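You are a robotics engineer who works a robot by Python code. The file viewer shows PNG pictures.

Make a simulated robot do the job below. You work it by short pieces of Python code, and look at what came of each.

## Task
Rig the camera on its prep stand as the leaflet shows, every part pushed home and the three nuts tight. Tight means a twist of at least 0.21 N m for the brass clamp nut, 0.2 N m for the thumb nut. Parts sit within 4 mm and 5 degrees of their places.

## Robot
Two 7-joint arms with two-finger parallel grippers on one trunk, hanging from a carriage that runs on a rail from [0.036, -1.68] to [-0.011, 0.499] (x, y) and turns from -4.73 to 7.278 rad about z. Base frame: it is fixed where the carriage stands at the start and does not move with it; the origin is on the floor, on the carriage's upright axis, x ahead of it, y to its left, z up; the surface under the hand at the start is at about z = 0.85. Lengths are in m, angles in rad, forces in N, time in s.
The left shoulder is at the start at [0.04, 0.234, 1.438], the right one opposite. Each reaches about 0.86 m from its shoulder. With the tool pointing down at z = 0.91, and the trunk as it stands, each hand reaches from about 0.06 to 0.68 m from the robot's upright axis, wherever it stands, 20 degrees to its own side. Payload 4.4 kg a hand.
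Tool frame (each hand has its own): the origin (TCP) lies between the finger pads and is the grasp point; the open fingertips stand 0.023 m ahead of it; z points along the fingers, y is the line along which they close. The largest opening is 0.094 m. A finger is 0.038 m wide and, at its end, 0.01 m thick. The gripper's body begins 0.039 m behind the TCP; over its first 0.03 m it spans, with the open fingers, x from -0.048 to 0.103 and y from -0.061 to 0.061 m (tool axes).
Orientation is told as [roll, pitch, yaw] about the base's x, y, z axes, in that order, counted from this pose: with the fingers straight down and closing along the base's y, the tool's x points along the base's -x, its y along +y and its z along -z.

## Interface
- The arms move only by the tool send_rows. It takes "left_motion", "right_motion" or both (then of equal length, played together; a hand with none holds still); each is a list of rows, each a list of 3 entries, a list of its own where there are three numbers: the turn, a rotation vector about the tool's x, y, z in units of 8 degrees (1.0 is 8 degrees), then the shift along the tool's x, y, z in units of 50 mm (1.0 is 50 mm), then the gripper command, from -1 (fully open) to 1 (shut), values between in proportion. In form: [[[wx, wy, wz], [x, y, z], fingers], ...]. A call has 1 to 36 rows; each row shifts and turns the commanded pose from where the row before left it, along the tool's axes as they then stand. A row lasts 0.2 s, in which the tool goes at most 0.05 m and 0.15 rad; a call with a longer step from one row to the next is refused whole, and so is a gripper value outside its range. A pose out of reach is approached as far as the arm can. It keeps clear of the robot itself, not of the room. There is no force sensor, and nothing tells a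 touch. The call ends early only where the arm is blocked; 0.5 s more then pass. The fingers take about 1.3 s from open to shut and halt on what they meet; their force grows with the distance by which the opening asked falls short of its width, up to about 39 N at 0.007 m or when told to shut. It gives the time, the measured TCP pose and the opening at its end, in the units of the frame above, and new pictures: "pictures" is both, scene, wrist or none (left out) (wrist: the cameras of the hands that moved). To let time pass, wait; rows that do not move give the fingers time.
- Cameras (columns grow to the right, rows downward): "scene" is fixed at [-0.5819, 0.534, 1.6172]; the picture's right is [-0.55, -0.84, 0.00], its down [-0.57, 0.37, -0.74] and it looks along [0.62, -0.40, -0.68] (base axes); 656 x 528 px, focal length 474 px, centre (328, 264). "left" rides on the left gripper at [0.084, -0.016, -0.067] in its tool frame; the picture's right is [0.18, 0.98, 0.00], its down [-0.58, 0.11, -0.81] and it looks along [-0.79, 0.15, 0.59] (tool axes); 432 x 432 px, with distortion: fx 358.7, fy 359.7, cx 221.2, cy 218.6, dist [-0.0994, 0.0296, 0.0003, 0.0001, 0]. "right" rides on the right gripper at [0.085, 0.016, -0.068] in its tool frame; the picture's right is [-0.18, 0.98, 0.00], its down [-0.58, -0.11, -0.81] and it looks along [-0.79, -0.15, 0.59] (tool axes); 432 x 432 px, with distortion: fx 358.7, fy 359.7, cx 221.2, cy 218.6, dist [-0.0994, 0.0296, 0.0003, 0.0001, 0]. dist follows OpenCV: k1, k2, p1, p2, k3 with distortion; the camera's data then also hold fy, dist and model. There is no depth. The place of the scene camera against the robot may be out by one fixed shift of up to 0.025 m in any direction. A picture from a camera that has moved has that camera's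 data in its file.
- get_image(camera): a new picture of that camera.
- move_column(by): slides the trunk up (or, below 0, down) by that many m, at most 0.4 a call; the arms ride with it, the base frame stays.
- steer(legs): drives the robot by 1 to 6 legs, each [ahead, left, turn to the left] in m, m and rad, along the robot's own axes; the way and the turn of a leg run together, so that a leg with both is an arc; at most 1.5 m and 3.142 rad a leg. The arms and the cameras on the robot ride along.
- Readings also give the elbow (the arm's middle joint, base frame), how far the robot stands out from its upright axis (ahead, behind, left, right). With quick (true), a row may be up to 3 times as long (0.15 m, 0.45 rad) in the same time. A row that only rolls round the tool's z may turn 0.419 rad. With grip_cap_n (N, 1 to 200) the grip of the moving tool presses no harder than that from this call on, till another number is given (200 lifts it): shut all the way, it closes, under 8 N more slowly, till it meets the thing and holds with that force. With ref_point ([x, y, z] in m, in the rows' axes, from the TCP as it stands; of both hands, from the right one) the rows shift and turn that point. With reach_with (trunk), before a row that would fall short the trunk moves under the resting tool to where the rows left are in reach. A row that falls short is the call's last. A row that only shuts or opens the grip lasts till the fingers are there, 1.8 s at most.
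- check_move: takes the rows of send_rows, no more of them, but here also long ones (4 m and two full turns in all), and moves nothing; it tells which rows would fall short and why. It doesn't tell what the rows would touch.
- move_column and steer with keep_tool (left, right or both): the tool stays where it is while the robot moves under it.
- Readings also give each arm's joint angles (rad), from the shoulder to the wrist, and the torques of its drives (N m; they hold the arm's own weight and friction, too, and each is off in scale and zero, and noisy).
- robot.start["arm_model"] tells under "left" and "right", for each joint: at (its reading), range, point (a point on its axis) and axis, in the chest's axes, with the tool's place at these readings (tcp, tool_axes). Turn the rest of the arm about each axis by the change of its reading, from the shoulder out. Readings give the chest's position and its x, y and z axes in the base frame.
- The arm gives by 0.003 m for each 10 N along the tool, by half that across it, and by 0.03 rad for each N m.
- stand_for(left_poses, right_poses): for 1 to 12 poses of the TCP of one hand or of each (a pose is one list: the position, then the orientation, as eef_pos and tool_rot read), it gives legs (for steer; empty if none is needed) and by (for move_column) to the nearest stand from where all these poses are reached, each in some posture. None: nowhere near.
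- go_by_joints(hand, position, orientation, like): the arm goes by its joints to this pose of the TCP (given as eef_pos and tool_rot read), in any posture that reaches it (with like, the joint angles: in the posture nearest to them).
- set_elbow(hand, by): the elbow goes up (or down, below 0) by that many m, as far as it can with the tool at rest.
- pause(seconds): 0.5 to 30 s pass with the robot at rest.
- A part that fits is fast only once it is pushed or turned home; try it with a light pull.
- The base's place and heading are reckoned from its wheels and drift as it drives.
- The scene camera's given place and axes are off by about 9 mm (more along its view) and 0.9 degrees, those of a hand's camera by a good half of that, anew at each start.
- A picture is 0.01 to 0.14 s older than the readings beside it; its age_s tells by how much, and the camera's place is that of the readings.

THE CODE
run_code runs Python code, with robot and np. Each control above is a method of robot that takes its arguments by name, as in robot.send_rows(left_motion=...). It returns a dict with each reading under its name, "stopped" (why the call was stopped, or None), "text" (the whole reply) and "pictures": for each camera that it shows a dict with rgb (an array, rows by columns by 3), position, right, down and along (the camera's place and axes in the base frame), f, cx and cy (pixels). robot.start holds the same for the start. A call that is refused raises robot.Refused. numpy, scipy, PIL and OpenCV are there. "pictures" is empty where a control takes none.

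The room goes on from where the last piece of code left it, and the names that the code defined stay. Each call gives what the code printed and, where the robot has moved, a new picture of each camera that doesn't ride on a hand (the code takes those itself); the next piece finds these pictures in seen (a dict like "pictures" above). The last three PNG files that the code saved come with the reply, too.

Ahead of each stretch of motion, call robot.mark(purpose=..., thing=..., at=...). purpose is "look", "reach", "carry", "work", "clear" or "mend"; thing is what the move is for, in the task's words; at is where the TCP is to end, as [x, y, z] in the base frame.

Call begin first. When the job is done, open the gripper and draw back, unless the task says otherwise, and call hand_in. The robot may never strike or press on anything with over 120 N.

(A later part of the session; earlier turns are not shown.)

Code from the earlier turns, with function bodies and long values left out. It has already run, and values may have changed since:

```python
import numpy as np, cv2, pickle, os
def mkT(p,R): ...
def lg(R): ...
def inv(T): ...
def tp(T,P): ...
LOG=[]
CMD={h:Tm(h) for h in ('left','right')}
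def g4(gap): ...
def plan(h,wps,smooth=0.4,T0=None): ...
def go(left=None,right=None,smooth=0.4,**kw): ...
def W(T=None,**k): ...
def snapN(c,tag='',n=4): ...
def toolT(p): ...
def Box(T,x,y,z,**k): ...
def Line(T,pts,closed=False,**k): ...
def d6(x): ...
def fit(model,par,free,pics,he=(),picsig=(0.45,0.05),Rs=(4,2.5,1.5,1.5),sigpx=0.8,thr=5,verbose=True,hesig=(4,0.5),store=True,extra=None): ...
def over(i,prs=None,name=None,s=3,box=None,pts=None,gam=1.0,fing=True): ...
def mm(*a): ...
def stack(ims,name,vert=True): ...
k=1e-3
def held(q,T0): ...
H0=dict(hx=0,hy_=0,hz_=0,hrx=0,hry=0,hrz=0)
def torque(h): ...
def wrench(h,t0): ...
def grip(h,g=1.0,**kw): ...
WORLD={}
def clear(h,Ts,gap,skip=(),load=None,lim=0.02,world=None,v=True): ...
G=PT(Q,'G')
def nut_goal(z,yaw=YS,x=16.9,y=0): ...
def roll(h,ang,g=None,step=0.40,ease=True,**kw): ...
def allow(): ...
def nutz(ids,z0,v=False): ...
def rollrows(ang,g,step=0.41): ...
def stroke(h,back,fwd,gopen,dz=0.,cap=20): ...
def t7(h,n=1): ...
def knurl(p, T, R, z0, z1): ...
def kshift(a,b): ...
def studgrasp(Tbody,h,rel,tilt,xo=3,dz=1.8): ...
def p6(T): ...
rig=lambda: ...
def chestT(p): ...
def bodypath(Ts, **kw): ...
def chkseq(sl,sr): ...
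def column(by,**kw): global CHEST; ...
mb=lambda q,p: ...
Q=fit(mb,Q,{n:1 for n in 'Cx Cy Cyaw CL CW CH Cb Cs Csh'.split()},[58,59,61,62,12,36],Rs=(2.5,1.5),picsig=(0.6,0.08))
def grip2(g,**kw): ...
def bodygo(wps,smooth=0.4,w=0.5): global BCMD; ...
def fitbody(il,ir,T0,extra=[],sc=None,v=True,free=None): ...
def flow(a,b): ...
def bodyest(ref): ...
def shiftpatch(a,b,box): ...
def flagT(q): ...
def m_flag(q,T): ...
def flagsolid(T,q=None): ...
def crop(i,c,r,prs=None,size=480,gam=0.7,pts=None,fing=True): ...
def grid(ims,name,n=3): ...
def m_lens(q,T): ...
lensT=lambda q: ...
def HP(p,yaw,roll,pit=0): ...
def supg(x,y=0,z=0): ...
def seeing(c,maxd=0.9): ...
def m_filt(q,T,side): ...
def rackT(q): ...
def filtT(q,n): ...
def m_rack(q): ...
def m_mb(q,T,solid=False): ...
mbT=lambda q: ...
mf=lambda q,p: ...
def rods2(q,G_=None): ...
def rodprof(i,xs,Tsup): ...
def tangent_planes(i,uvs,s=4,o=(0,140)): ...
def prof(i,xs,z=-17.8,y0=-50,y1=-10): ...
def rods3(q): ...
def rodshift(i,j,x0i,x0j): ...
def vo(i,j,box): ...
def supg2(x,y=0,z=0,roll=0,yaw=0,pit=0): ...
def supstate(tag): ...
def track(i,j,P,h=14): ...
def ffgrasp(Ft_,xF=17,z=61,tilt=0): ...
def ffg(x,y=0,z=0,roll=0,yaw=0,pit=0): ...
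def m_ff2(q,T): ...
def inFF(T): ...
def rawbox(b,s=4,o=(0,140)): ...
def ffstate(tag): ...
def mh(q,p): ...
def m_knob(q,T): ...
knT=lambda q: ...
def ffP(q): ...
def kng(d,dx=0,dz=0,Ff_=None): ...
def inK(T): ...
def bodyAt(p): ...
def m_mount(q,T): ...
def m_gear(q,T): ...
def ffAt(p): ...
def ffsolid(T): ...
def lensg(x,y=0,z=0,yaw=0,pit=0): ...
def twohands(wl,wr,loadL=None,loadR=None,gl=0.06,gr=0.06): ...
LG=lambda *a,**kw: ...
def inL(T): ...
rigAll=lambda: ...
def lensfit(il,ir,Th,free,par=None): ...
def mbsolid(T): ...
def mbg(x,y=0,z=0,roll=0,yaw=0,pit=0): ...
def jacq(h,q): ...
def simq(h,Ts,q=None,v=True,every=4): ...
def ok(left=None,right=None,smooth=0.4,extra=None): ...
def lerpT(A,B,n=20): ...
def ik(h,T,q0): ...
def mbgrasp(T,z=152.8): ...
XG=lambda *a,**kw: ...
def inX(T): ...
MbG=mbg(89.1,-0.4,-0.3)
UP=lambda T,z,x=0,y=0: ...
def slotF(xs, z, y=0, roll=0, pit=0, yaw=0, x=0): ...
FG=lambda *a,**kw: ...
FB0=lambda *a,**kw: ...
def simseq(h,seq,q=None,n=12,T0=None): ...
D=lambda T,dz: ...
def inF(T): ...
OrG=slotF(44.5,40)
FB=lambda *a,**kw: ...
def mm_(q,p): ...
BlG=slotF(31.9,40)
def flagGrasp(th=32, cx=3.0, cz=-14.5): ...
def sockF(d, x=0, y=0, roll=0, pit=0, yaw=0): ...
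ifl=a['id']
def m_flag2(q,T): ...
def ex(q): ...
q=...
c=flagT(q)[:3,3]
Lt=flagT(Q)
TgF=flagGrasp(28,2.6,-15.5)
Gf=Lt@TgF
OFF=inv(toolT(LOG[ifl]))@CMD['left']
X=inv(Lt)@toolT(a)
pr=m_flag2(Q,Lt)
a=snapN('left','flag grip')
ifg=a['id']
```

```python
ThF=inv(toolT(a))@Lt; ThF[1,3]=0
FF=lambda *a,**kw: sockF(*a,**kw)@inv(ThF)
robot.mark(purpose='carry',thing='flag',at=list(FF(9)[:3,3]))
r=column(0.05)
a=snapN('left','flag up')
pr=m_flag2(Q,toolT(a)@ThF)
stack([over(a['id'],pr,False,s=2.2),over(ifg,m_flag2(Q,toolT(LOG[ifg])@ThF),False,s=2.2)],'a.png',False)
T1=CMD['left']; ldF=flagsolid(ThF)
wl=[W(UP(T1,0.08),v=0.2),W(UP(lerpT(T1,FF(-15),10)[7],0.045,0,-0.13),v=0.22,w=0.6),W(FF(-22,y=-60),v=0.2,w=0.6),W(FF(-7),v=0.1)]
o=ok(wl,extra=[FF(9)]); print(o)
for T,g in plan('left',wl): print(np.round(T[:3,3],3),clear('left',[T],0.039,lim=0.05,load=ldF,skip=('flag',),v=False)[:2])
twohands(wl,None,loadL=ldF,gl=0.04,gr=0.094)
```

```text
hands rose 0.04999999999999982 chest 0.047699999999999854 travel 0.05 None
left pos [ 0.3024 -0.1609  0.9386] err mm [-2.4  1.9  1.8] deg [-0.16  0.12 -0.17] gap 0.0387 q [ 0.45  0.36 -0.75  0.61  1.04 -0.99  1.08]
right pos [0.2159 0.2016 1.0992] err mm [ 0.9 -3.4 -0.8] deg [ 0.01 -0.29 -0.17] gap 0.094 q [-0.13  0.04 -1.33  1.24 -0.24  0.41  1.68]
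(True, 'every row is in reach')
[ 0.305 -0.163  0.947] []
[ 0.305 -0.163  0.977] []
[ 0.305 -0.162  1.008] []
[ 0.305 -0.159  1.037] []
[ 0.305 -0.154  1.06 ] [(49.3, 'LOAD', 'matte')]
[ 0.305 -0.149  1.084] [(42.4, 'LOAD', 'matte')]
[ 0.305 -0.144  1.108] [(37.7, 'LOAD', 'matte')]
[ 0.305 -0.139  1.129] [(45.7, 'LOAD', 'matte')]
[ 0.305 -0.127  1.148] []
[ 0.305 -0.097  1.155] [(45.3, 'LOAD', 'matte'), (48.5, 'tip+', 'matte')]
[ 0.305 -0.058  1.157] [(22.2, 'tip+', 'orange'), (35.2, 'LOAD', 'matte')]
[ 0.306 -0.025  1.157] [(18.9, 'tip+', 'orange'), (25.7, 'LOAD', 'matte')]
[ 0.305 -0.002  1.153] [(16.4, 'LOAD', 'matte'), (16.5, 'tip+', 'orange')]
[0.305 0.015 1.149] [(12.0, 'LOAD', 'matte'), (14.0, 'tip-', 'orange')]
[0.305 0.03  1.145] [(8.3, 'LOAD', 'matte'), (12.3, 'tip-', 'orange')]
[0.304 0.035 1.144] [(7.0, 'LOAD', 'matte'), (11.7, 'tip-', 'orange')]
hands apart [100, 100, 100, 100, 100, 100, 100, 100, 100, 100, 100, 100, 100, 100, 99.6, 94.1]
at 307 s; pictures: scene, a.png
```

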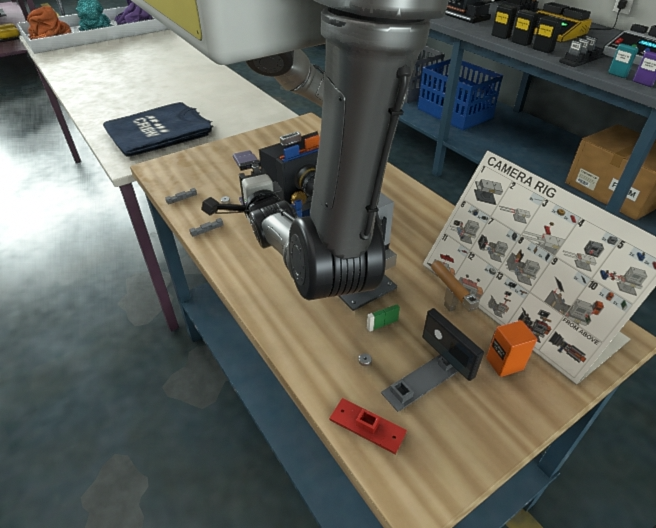

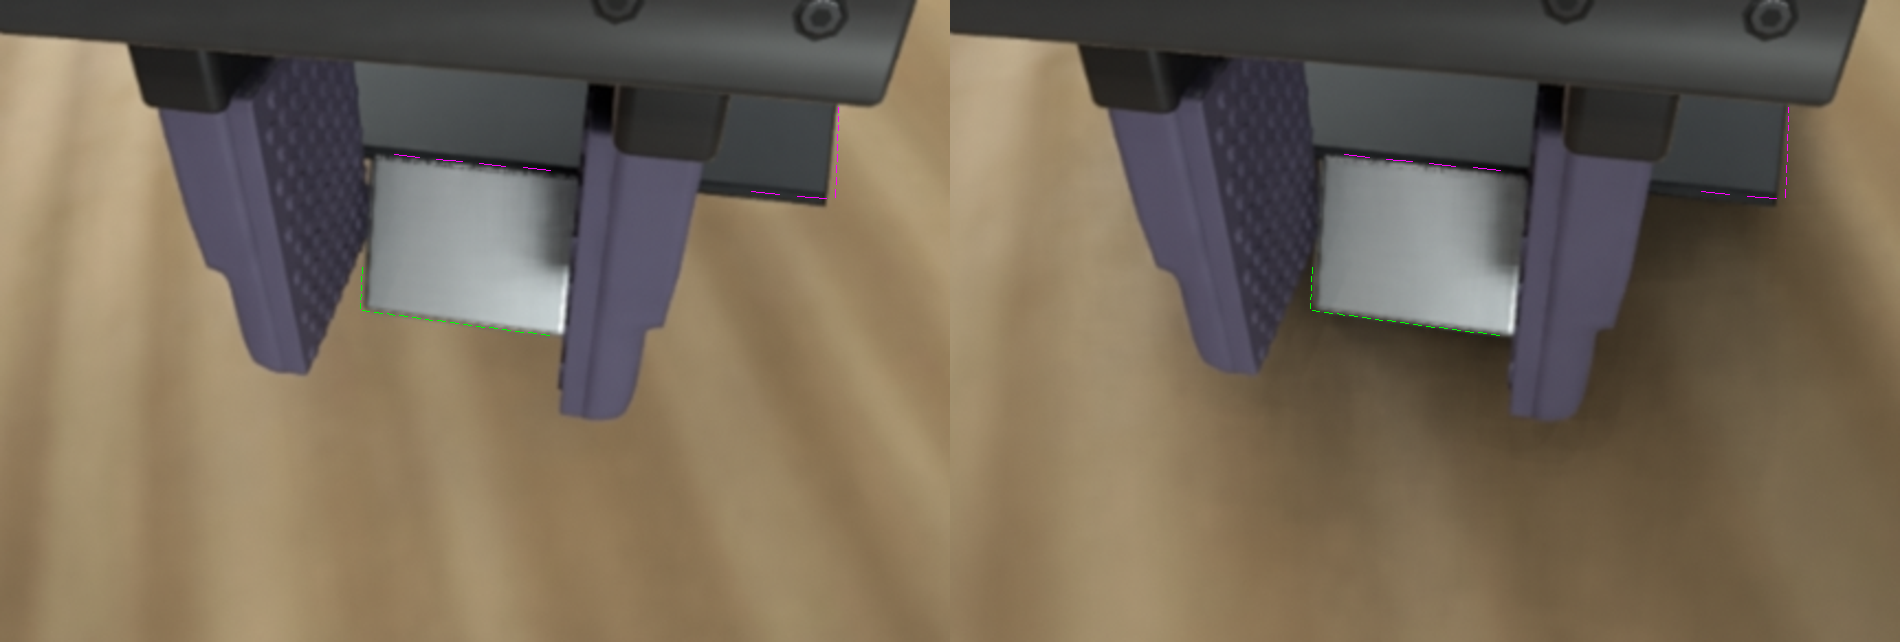

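```python
wl[-1]=W(FF(-7)@OFF,v=0.1)
r=go(wl); a=snapN('left','flag stage'); b=snapN('right','flag stage')
def inS(T):
    X=inv(sockF(0))@T; p=tp(X,mm(0,0,-Q['LL']))*1e3+[0,0,Q['LL']]; return np.round(p,2),np.round(np.degrees(lg(X[:3,:3])),2)
T=toolT(a)@ThF; print(inS(T))
pr=m_flag2(Q,T)+m_mb(Q,MbG)
stack([over(a['id'],pr,False,s=2.2),over(b['id'],pr,False,s=2.2)],'a.png',False)
```

```text
left pos [0.3017 0.0362 1.1459] err mm [-6.   2.   1.6] deg [-0.02 -0.04 -0.05] gap 0.0387 q [ 0.01  0.83 -0.9   2.12  0.24 -1.86  2.58]
(array([-2.28,  1.18,  8.98]), array([ 0.13, -0.1 ,  0.16]))
at 311 s; pictures: scene, a.png
```

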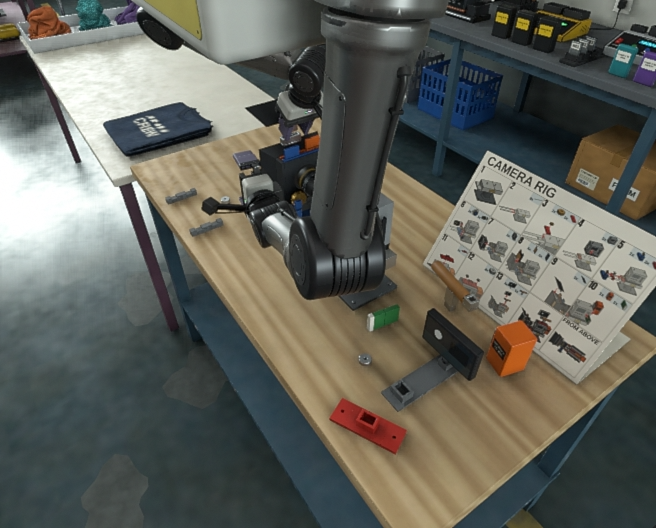

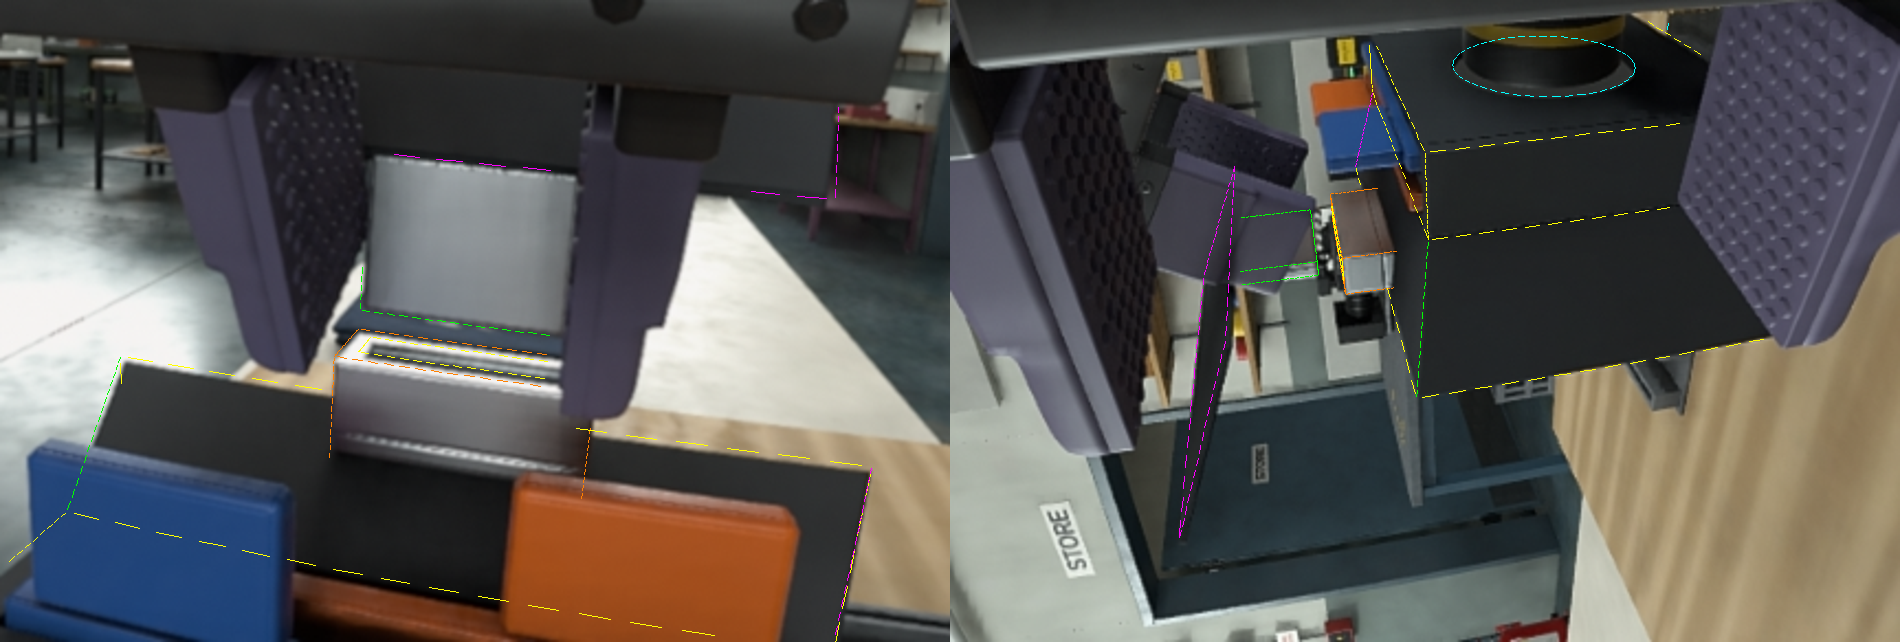

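```python
ia,ib=a['id'],b['id']
def sock(q,T):
    g=lambda n:q['x'+n]*k
    return [m_mb(q,T)[2]]
def mm_(q,p):
    T=p['all'][ia]@held(q,ThF)
    fl=m_flag2(Q,T)
    return (fl[:1] if p['id']==ia else fl[1:])+m_mb(Q,MbG)+m_filt(Q,OrG@mkT(mm(0,0,1.2),np.eye(3)),-1)[1:2]+m_filt(Q,BlG@mkT(mm(0,0,1.2),np.eye(3)),1)[1:2]
q=fit(mm_,{**H0},dict(hx=0.5,hy_=0.5,hz_=0.5,hrx=0.4,hry=0.7,hrz=0.4),[ia,ib],Rs=(3,2,1.5),picsig=(0.7,0.08))
T=toolT(LOG[ia])@held(q,ThF); print(inS(T))
pr=m_flag2(Q,T)+m_mb(Q,MbG)
c=tp(MbG,mm(90,0,183))
grid([crop(ia,c,0.035,pr,size=640),crop(ia,c,0.035,None,size=640,gam=0.6),crop(ib,tp(MbG,mm(90,20,185)),0.03,pr,size=640),crop(ib,tp(MbG,mm(90,20,185)),0.03,None,size=640,gam=0.6)],'a.png',2)
```

```text
hx=0.36(0.37) hy_=-0.07(0.19) hz_=0.78(0.17) hrx=-0.15(0.22) hry=-0.59(0.35) hrz=-0.13(0.37)
 pic 170 n 202 med 0.39 dpose mm [ 1.3  -0.26 -0.67] deg [0.   0.11 0.01]
 pic 171 n 499 med 0.42 dpose mm [-0.73  0.81  0.35] deg [ 0.04 -0.   -0.  ]
(array([-0.36,  0.76,  9.03]), array([-0.01, -0.58,  0.04]))
at 311 s; pictures: a.png
```

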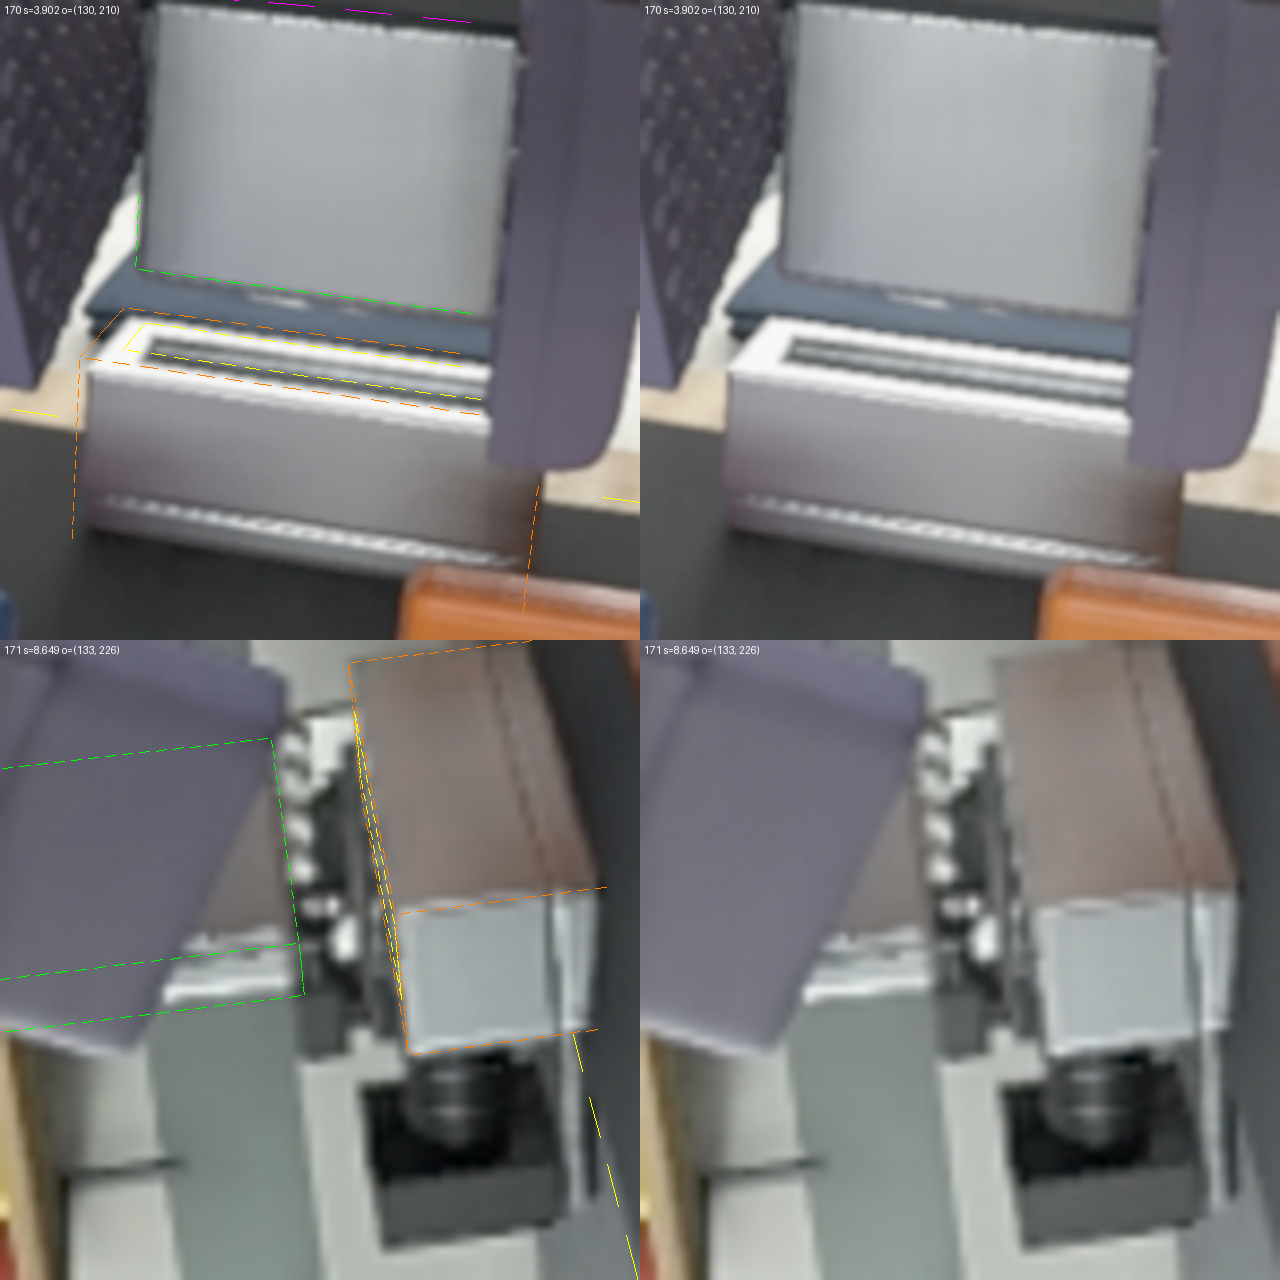

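```python
def sockP(q,T):
    w=q['wi']/2*k; t=q['ti']/2*k; zt=178.6*k; xc=90.1*k
    return [Box(T,(xc-q['to']/2*k,xc+q['to']/2*k),(-q['wo']/2*k,q['wo']/2*k),(0.164,zt),skip=('-z',)),Line(T,[[xc-t,-w,zt],[xc+t,-w,zt],[xc+t,w,zt],[xc-t,w,zt]],closed=True)]
def mm_(q,p):
    T=p['all'][ia]@held(q,ThF); S=MbG@mkT(mm(q['sx'],q['sy'],q['sz']),np.eye(3))
    return m_flag2(Q,T)[:1]+sockP(q,S)
q0={**H0,'sx':-0.3,'sy':-1.1,'sz':-1,'wi':40.5,'ti':7,'to':16,'wo':49.4}
q=fit(mm_,{**q0,**{n:q[n] for n in H0}},dict(hx=0.5,hy_=0.5,hz_=0.5,sx=1,sy=1.5,sz=1.5,wi=1,ti=0.7,to=0.5,wo=0.5),[ia],Rs=(1.5,1.2),picsig=(0.01,0.001),store=False)
T=toolT(LOG[ia])@held(q,ThF); print(inS(T))
S=MbG@mkT(mm(q['sx'],q['sy'],q['sz']),np.eye(3))
pr=m_flag2(Q,T)[:1]+sockP(q,S)
grid([crop(ia,c,0.035,pr,size=900),crop(ib,tp(MbG,mm(90,20,185)),0.02,pr,size=900)],'a.png',2)
```

```text
hx=0.36(0.46) hy_=-0.02(0.24) hz_=0.81(0.19) sx=-0.30(0.93) sy=-1.13(0.41) sz=-0.74(0.40) wi=40.37(0.85) ti=7.86(0.34) to=15.88(0.32) wo=49.43(0.48)
 pic 170 n 88 med 0.19 dpose mm [-0.  0. -0.] deg [ 0.  0. -0.]
(array([-0.36,  0.8 ,  9.07]), array([-0.01, -0.58,  0.04]))
at 311 s; pictures: a.png
```

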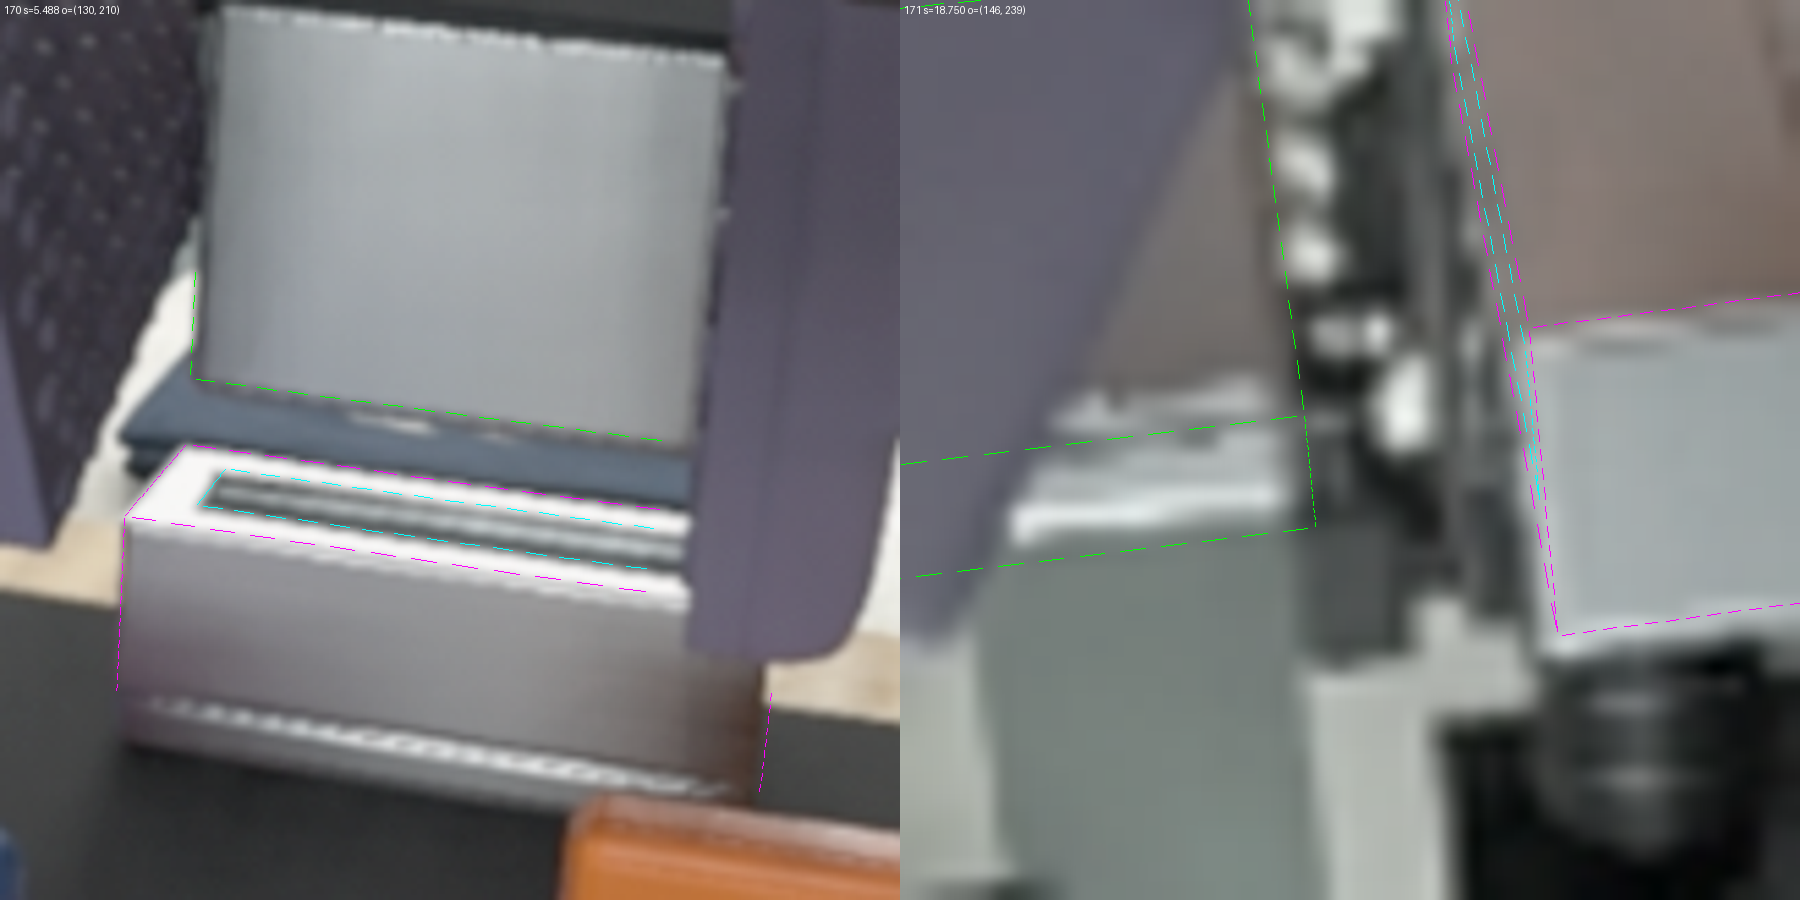

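```python
C0=CMD['left'].copy(); t0L=torque('left'); P0=toolT(LOG[ia])
def rel(C,dx=0,dy=0,dz=0): return mkT(G[:3,:3]@mm(dx,dy,dz),np.eye(3))@C
r=go([W(rel(C0,1.9,-1.8,-6),v=0.025),W(rel(C0,1.9,-1.8,-14),v=0.02)],smooth=0.2)
a=snapN('left','flag dip'); b=snapN('right','flag dip')
print(inS(toolT(a)@ThF),wrench('left',t0L))
grid([crop(a['id'],c,0.035,None,size=900),crop(b['id'],tp(MbG,mm(90,20,185)),0.025,None,size=900)],'a.png',2)
```

```text
left pos [0.3102 0.0336 1.1346] err mm [0.6 1.2 4.3] deg [-0.06 -0.67 -0.13] gap 0.0387 q [ 0.01  0.83 -0.9   2.09  0.23 -1.83  2.57]
(array([ 4.66, -1.63, -1.62]), array([ 0.01, -0.65,  0.14])) [ -1.55  -1.98 -12.59  -0.05   0.11  -0.08]
at 312 s; pictures: scene, a.png
```

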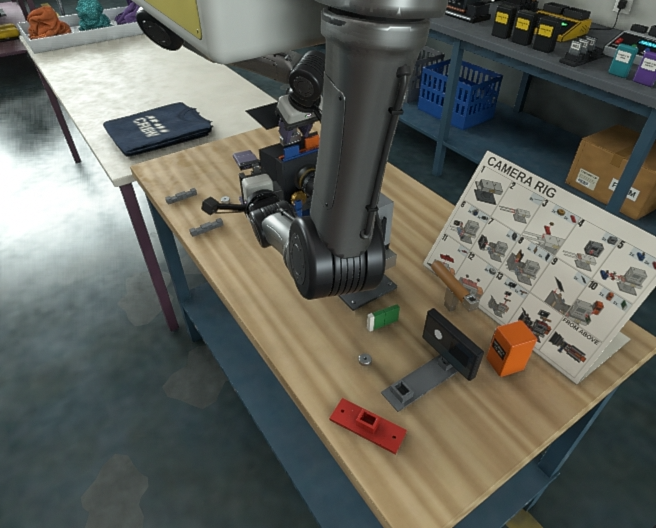

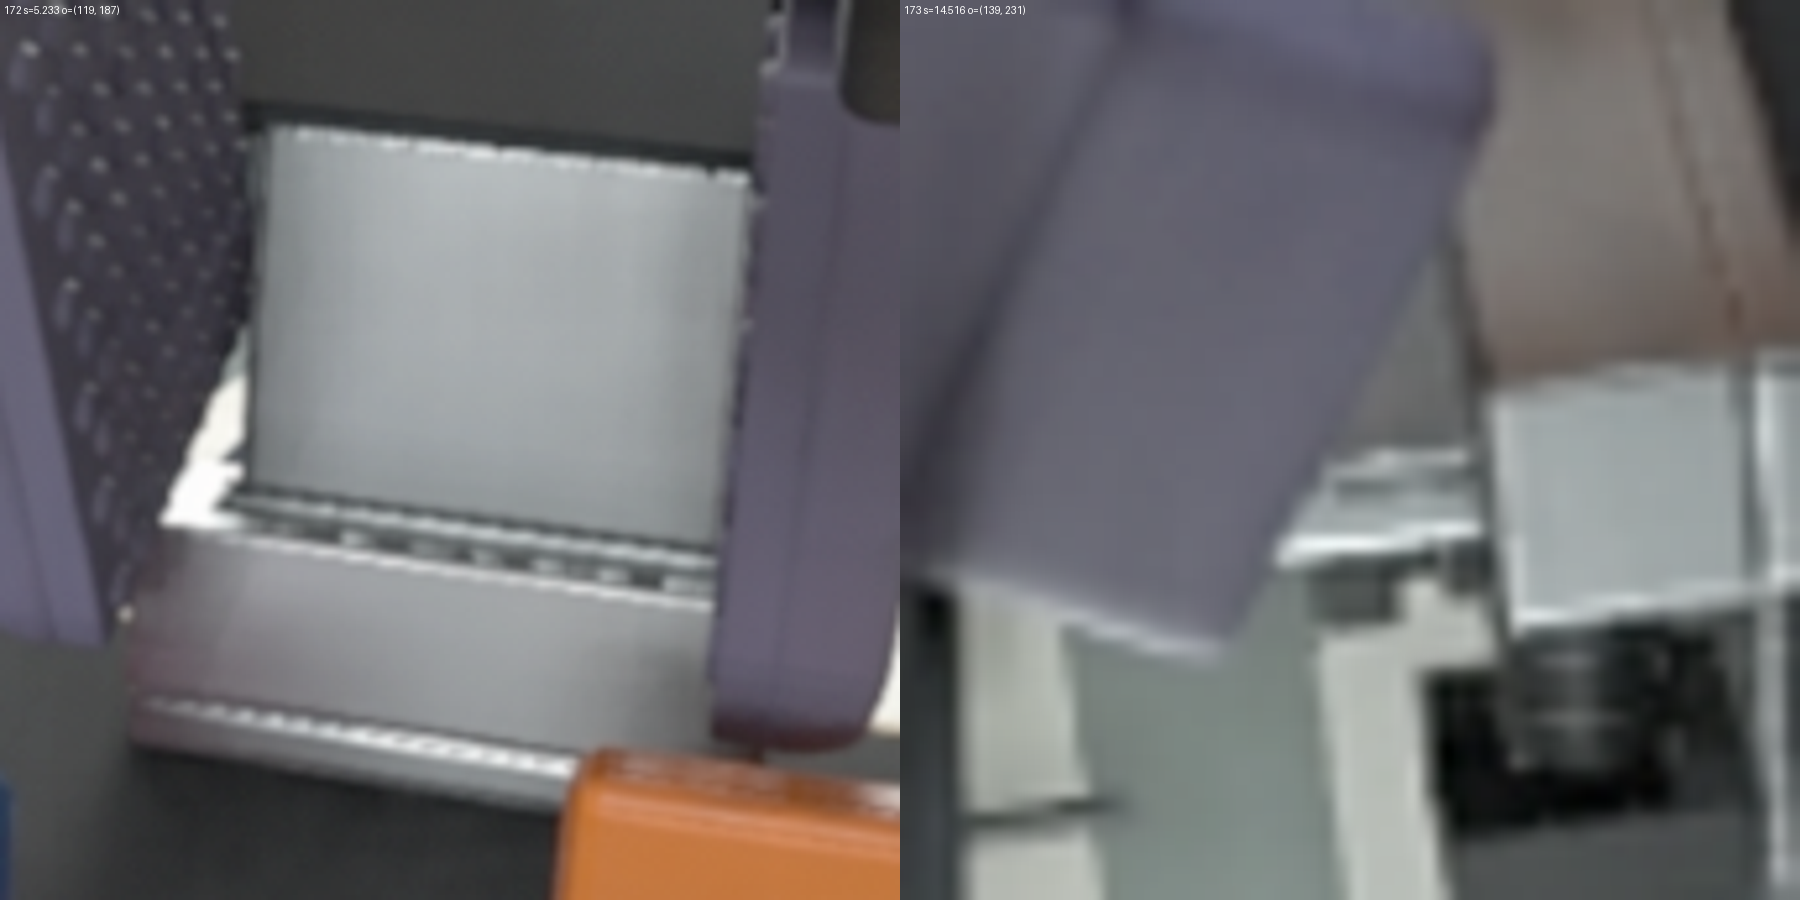

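```python
robot.mark(purpose='mend',thing='flag',at=list(FF(9)[:3,3]))
r=go([W(rel(C0,1.0,-1.6,-11.8),v=0.015),W(rel(C0,-1.5,-1.6,-11.8),v=0.008),W(rel(C0,-1.5,-1.6,-13.5),v=0.01)],smooth=0.2)
a=snapN('left','flag dip2'); b=snapN('right','flag dip2')
print(inS(toolT(a)@ThF),wrench('left',t0L))
grid([crop(a['id'],c,0.035,None,size=900),crop(b['id'],tp(MbG,mm(90,20,185)),0.025,None,size=900)],'a.png',2)
```

```text
left pos [0.3047 0.0342 1.1309] err mm [-1.5  1.7  0.1] deg [ 0.13 -0.03  0.15] gap 0.0387 q [ 0.01  0.82 -0.9   2.08  0.23 -1.83  2.57]
(array([-0.06, -1.14, -5.44]), array([ 0.15, -0.08,  0.29])) [-1.18  0.93 -0.43 -0.29 -0.26 -0.08]
at 313 s; pictures: scene, a.png
```

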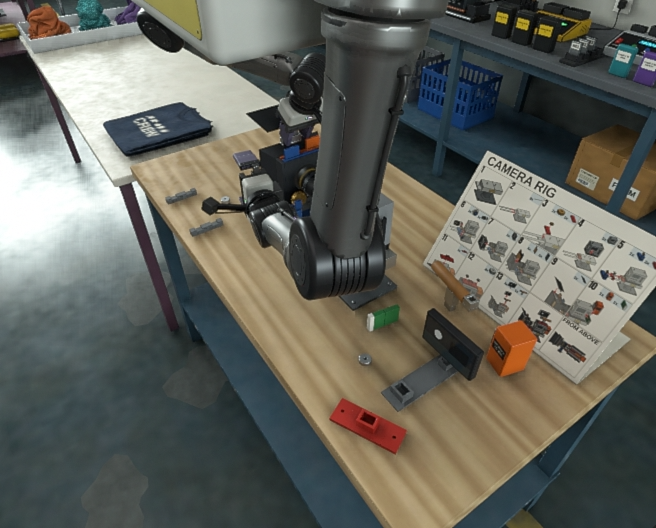

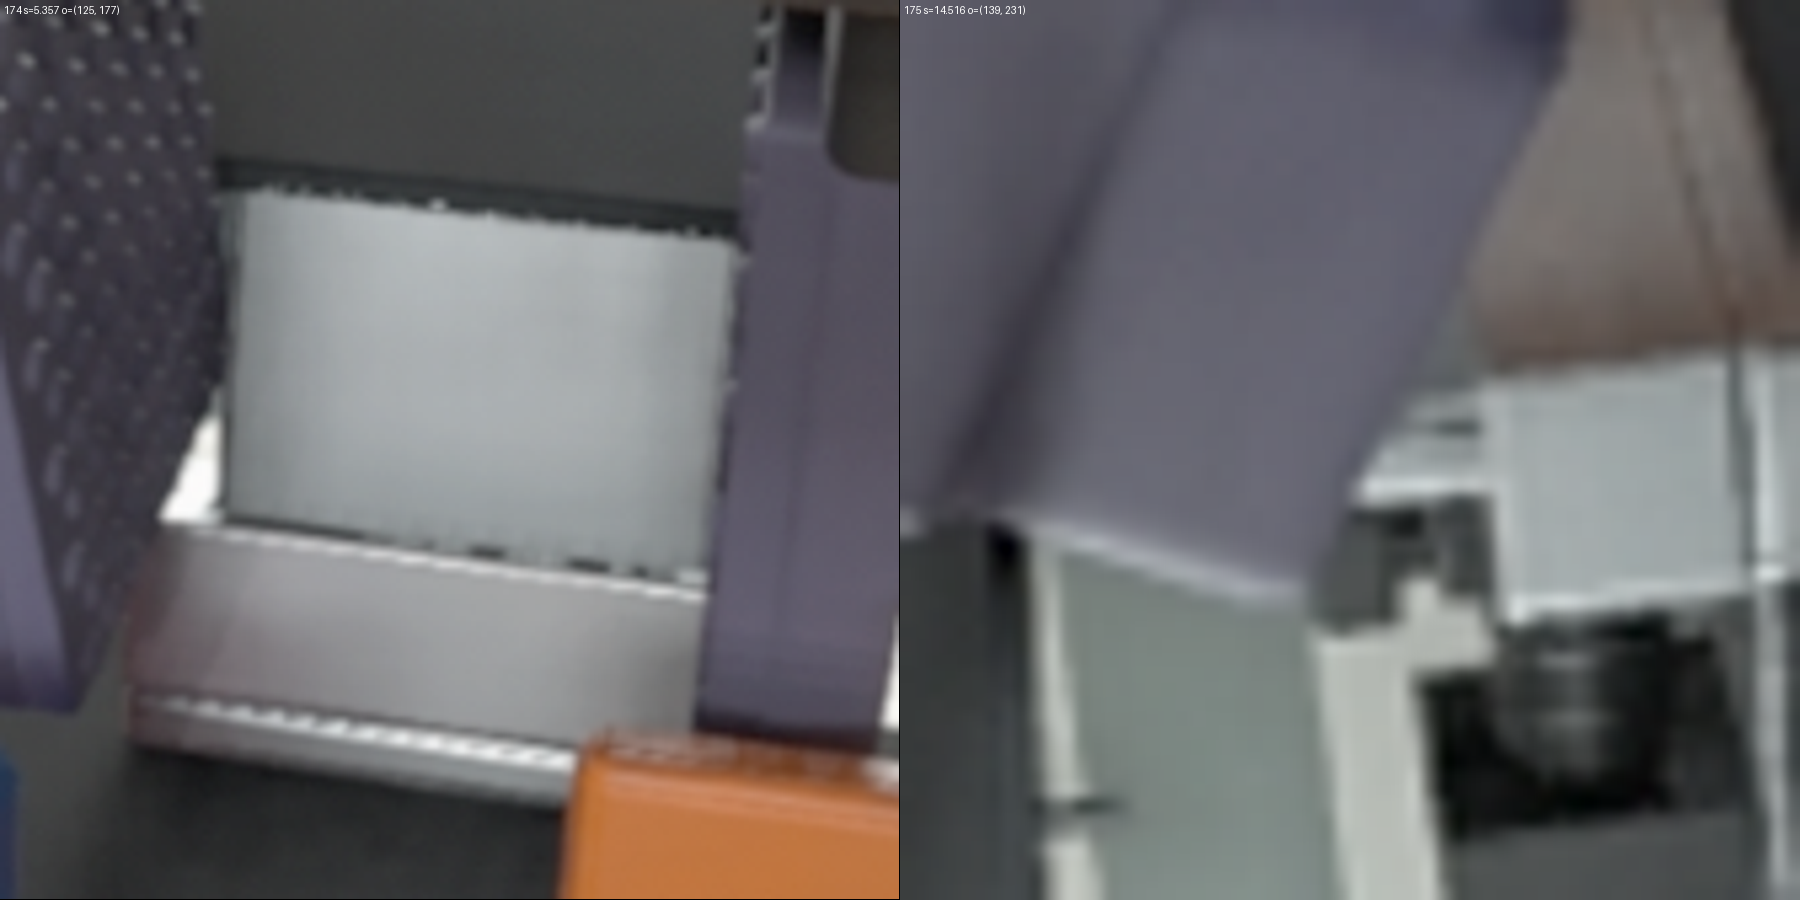

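```python
robot.mark(purpose='carry',thing='flag',at=list(FF(9)[:3,3]))
r=go([W(rel(C0,-1.2,-1.6,-18),v=0.015)],smooth=0.2)
a=snapN('left','flag in',2); b=snapN('right','flag in',2)
print(inS(toolT(a)@ThF),wrench('left',t0L))
C1=CMD['left'].copy(); P1=toolT(a)
grid([crop(a['id'],c,0.035,None,size=900),crop(b['id'],tp(MbG,mm(90,20,185)),0.025,None,size=900)],'a.png',2)
if inS(P1@ThF)[0][2]<-8:
    r=go([W(C1,g=g4(0.053),t=0.6),W(rel(C1@mkT(mm(0,0,-27),np.eye(3)),-0.5,0,0),v=0.06)],smooth=0.2)
    a=snapN('left','flag free'); b=snapN('right','flag free')
    stack([over(a['id'],None,False,s=2.2),over(b['id'],None,False,s=2.2)],'b.png',False)
```

```text
left pos [0.3051 0.0359 1.1294] err mm [-1.4  3.4  3.1] deg [ 0.08 -0.03  0.12] gap 0.0387 q [ 0.    0.82 -0.9   2.07  0.22 -1.82  2.57]
(array([ 0.56,  0.42, -7.54]), array([ 0.12, -0.04,  0.23])) [ 0.1  -0.02 -1.69  0.   -0.27  0.02]
at 314 s; pictures: scene, a.png
```

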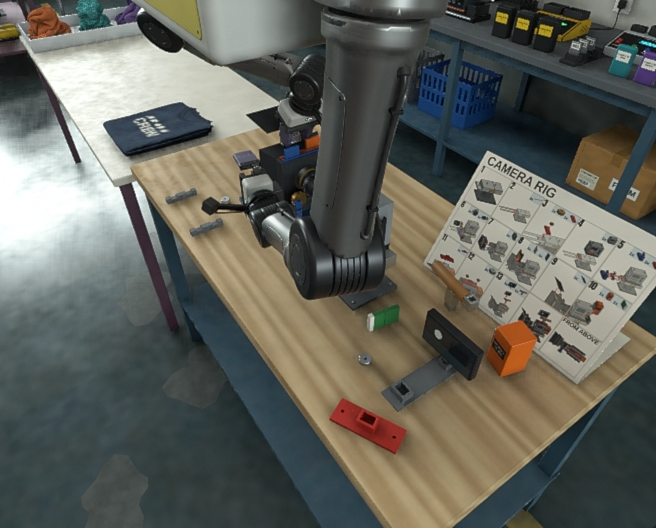

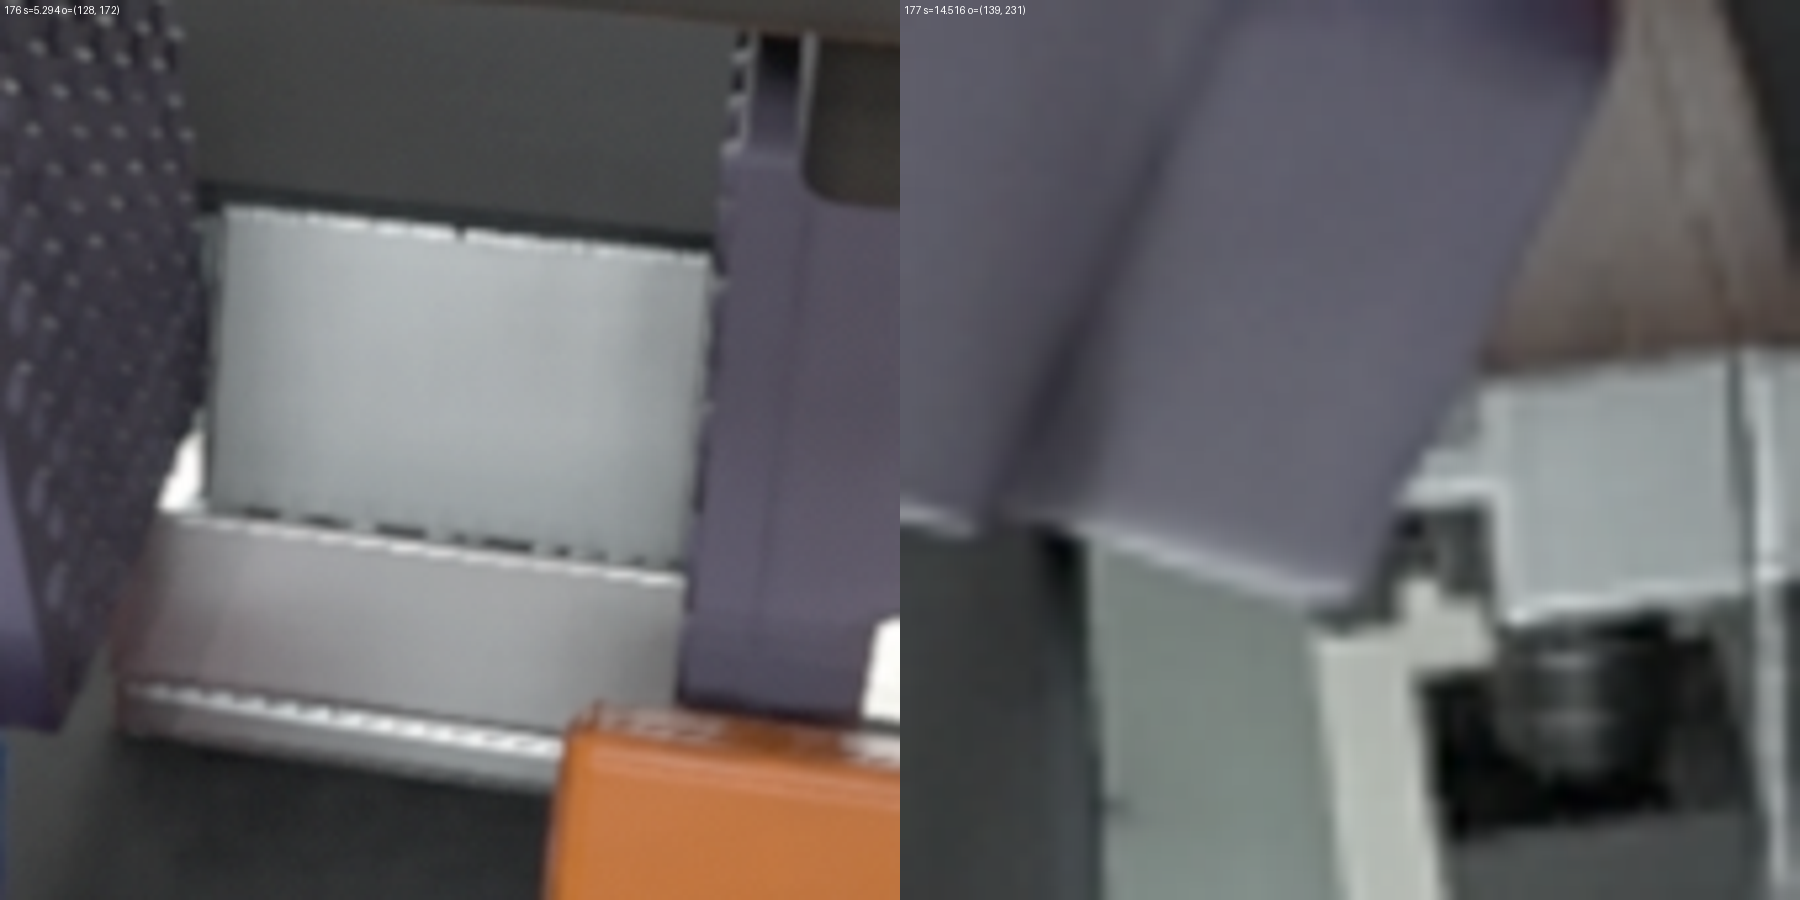

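```python
r=go([W(C1,g=g4(0.053),t=0.6),W(rel(C1@mkT(mm(0,0,-27),np.eye(3)),-0.5,0,0),v=0.06)],smooth=0.2)
a=snapN('left','flag free'); b=snapN('right','flag free')
pr=m_flag2(Q,sockF(7))
stack([over(a['id'],pr,False,s=2.2),over(b['id'],pr,False,s=2.2)],'b.png',False)
```

```text
left pos [0.2933 0.0327 1.1523] err mm [0.  0.5 2.2] deg [0.08 0.08 0.06] gap 0.053 q [ 0.03  0.81 -0.91  2.14  0.24 -1.9   2.59]
at 317 s; pictures: scene, b.png
```

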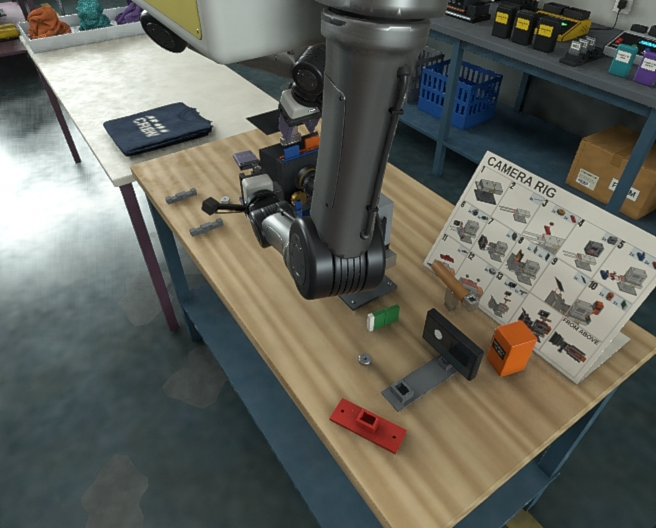

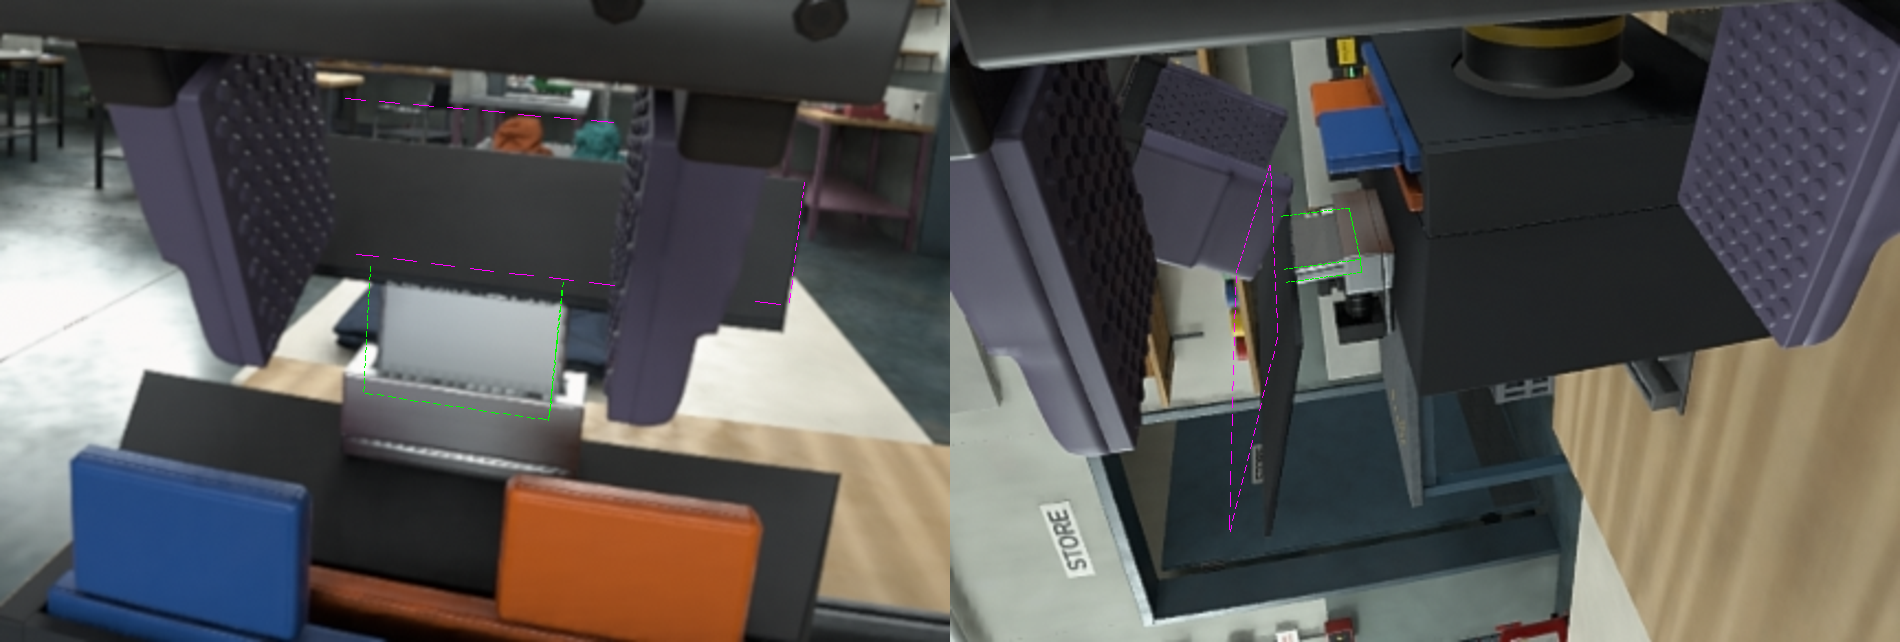

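```python
ia,ib=a['id'],b['id']
def mm_(q,p):
    T=sockF(q['d'],q['x'],q['y'],pit=q['pit'])
    fl=m_flag2(Q,T)
    return fl+sockP(q0,MbG)[:1]+m_mb(Q,MbG)[3:]
q=fit(mm_,dict(d=12,x=-0.5,y=-0.8,pit=5),dict(d=3,x=0.6,y=0.7,pit=3),[ia,ib],Rs=(4,2.5,1.5),picsig=(0.7,0.08))
Fl=sockF(q['d'],q['x'],q['y'],pit=q['pit']); pr=m_flag2(Q,Fl)+sockP(q0,MbG)[:1]
stack([over(a['id'],pr,False,s=2.2),over(b['id'],pr,False,s=2.2)],'b.png',False)
X=inv(Fl)@toolT(LOG[ia]); print('front corner',np.round(tp(X,mm(-19,0,23))*1e3,1),'rear corner',np.round(tp(X,mm(19,0,23))*1e3,1))
```

```text
d=13.91(0.21) x=-0.16(0.31) y=0.17(0.14) pit=3.03(0.23)
 pic 178 n 199 med 0.38 dpose mm [-1.16  1.42  1.15] deg [ 0.01 -0.    0.02]
 pic 179 n 278 med 0.34 dpose mm [-0.67  0.51  0.62] deg [ 0.02 -0.01 -0.01]
front corner [-11.8  -0.5  14.5] rear corner [-44.4  -0.5  -5. ]
at 317 s; pictures: b.png
```

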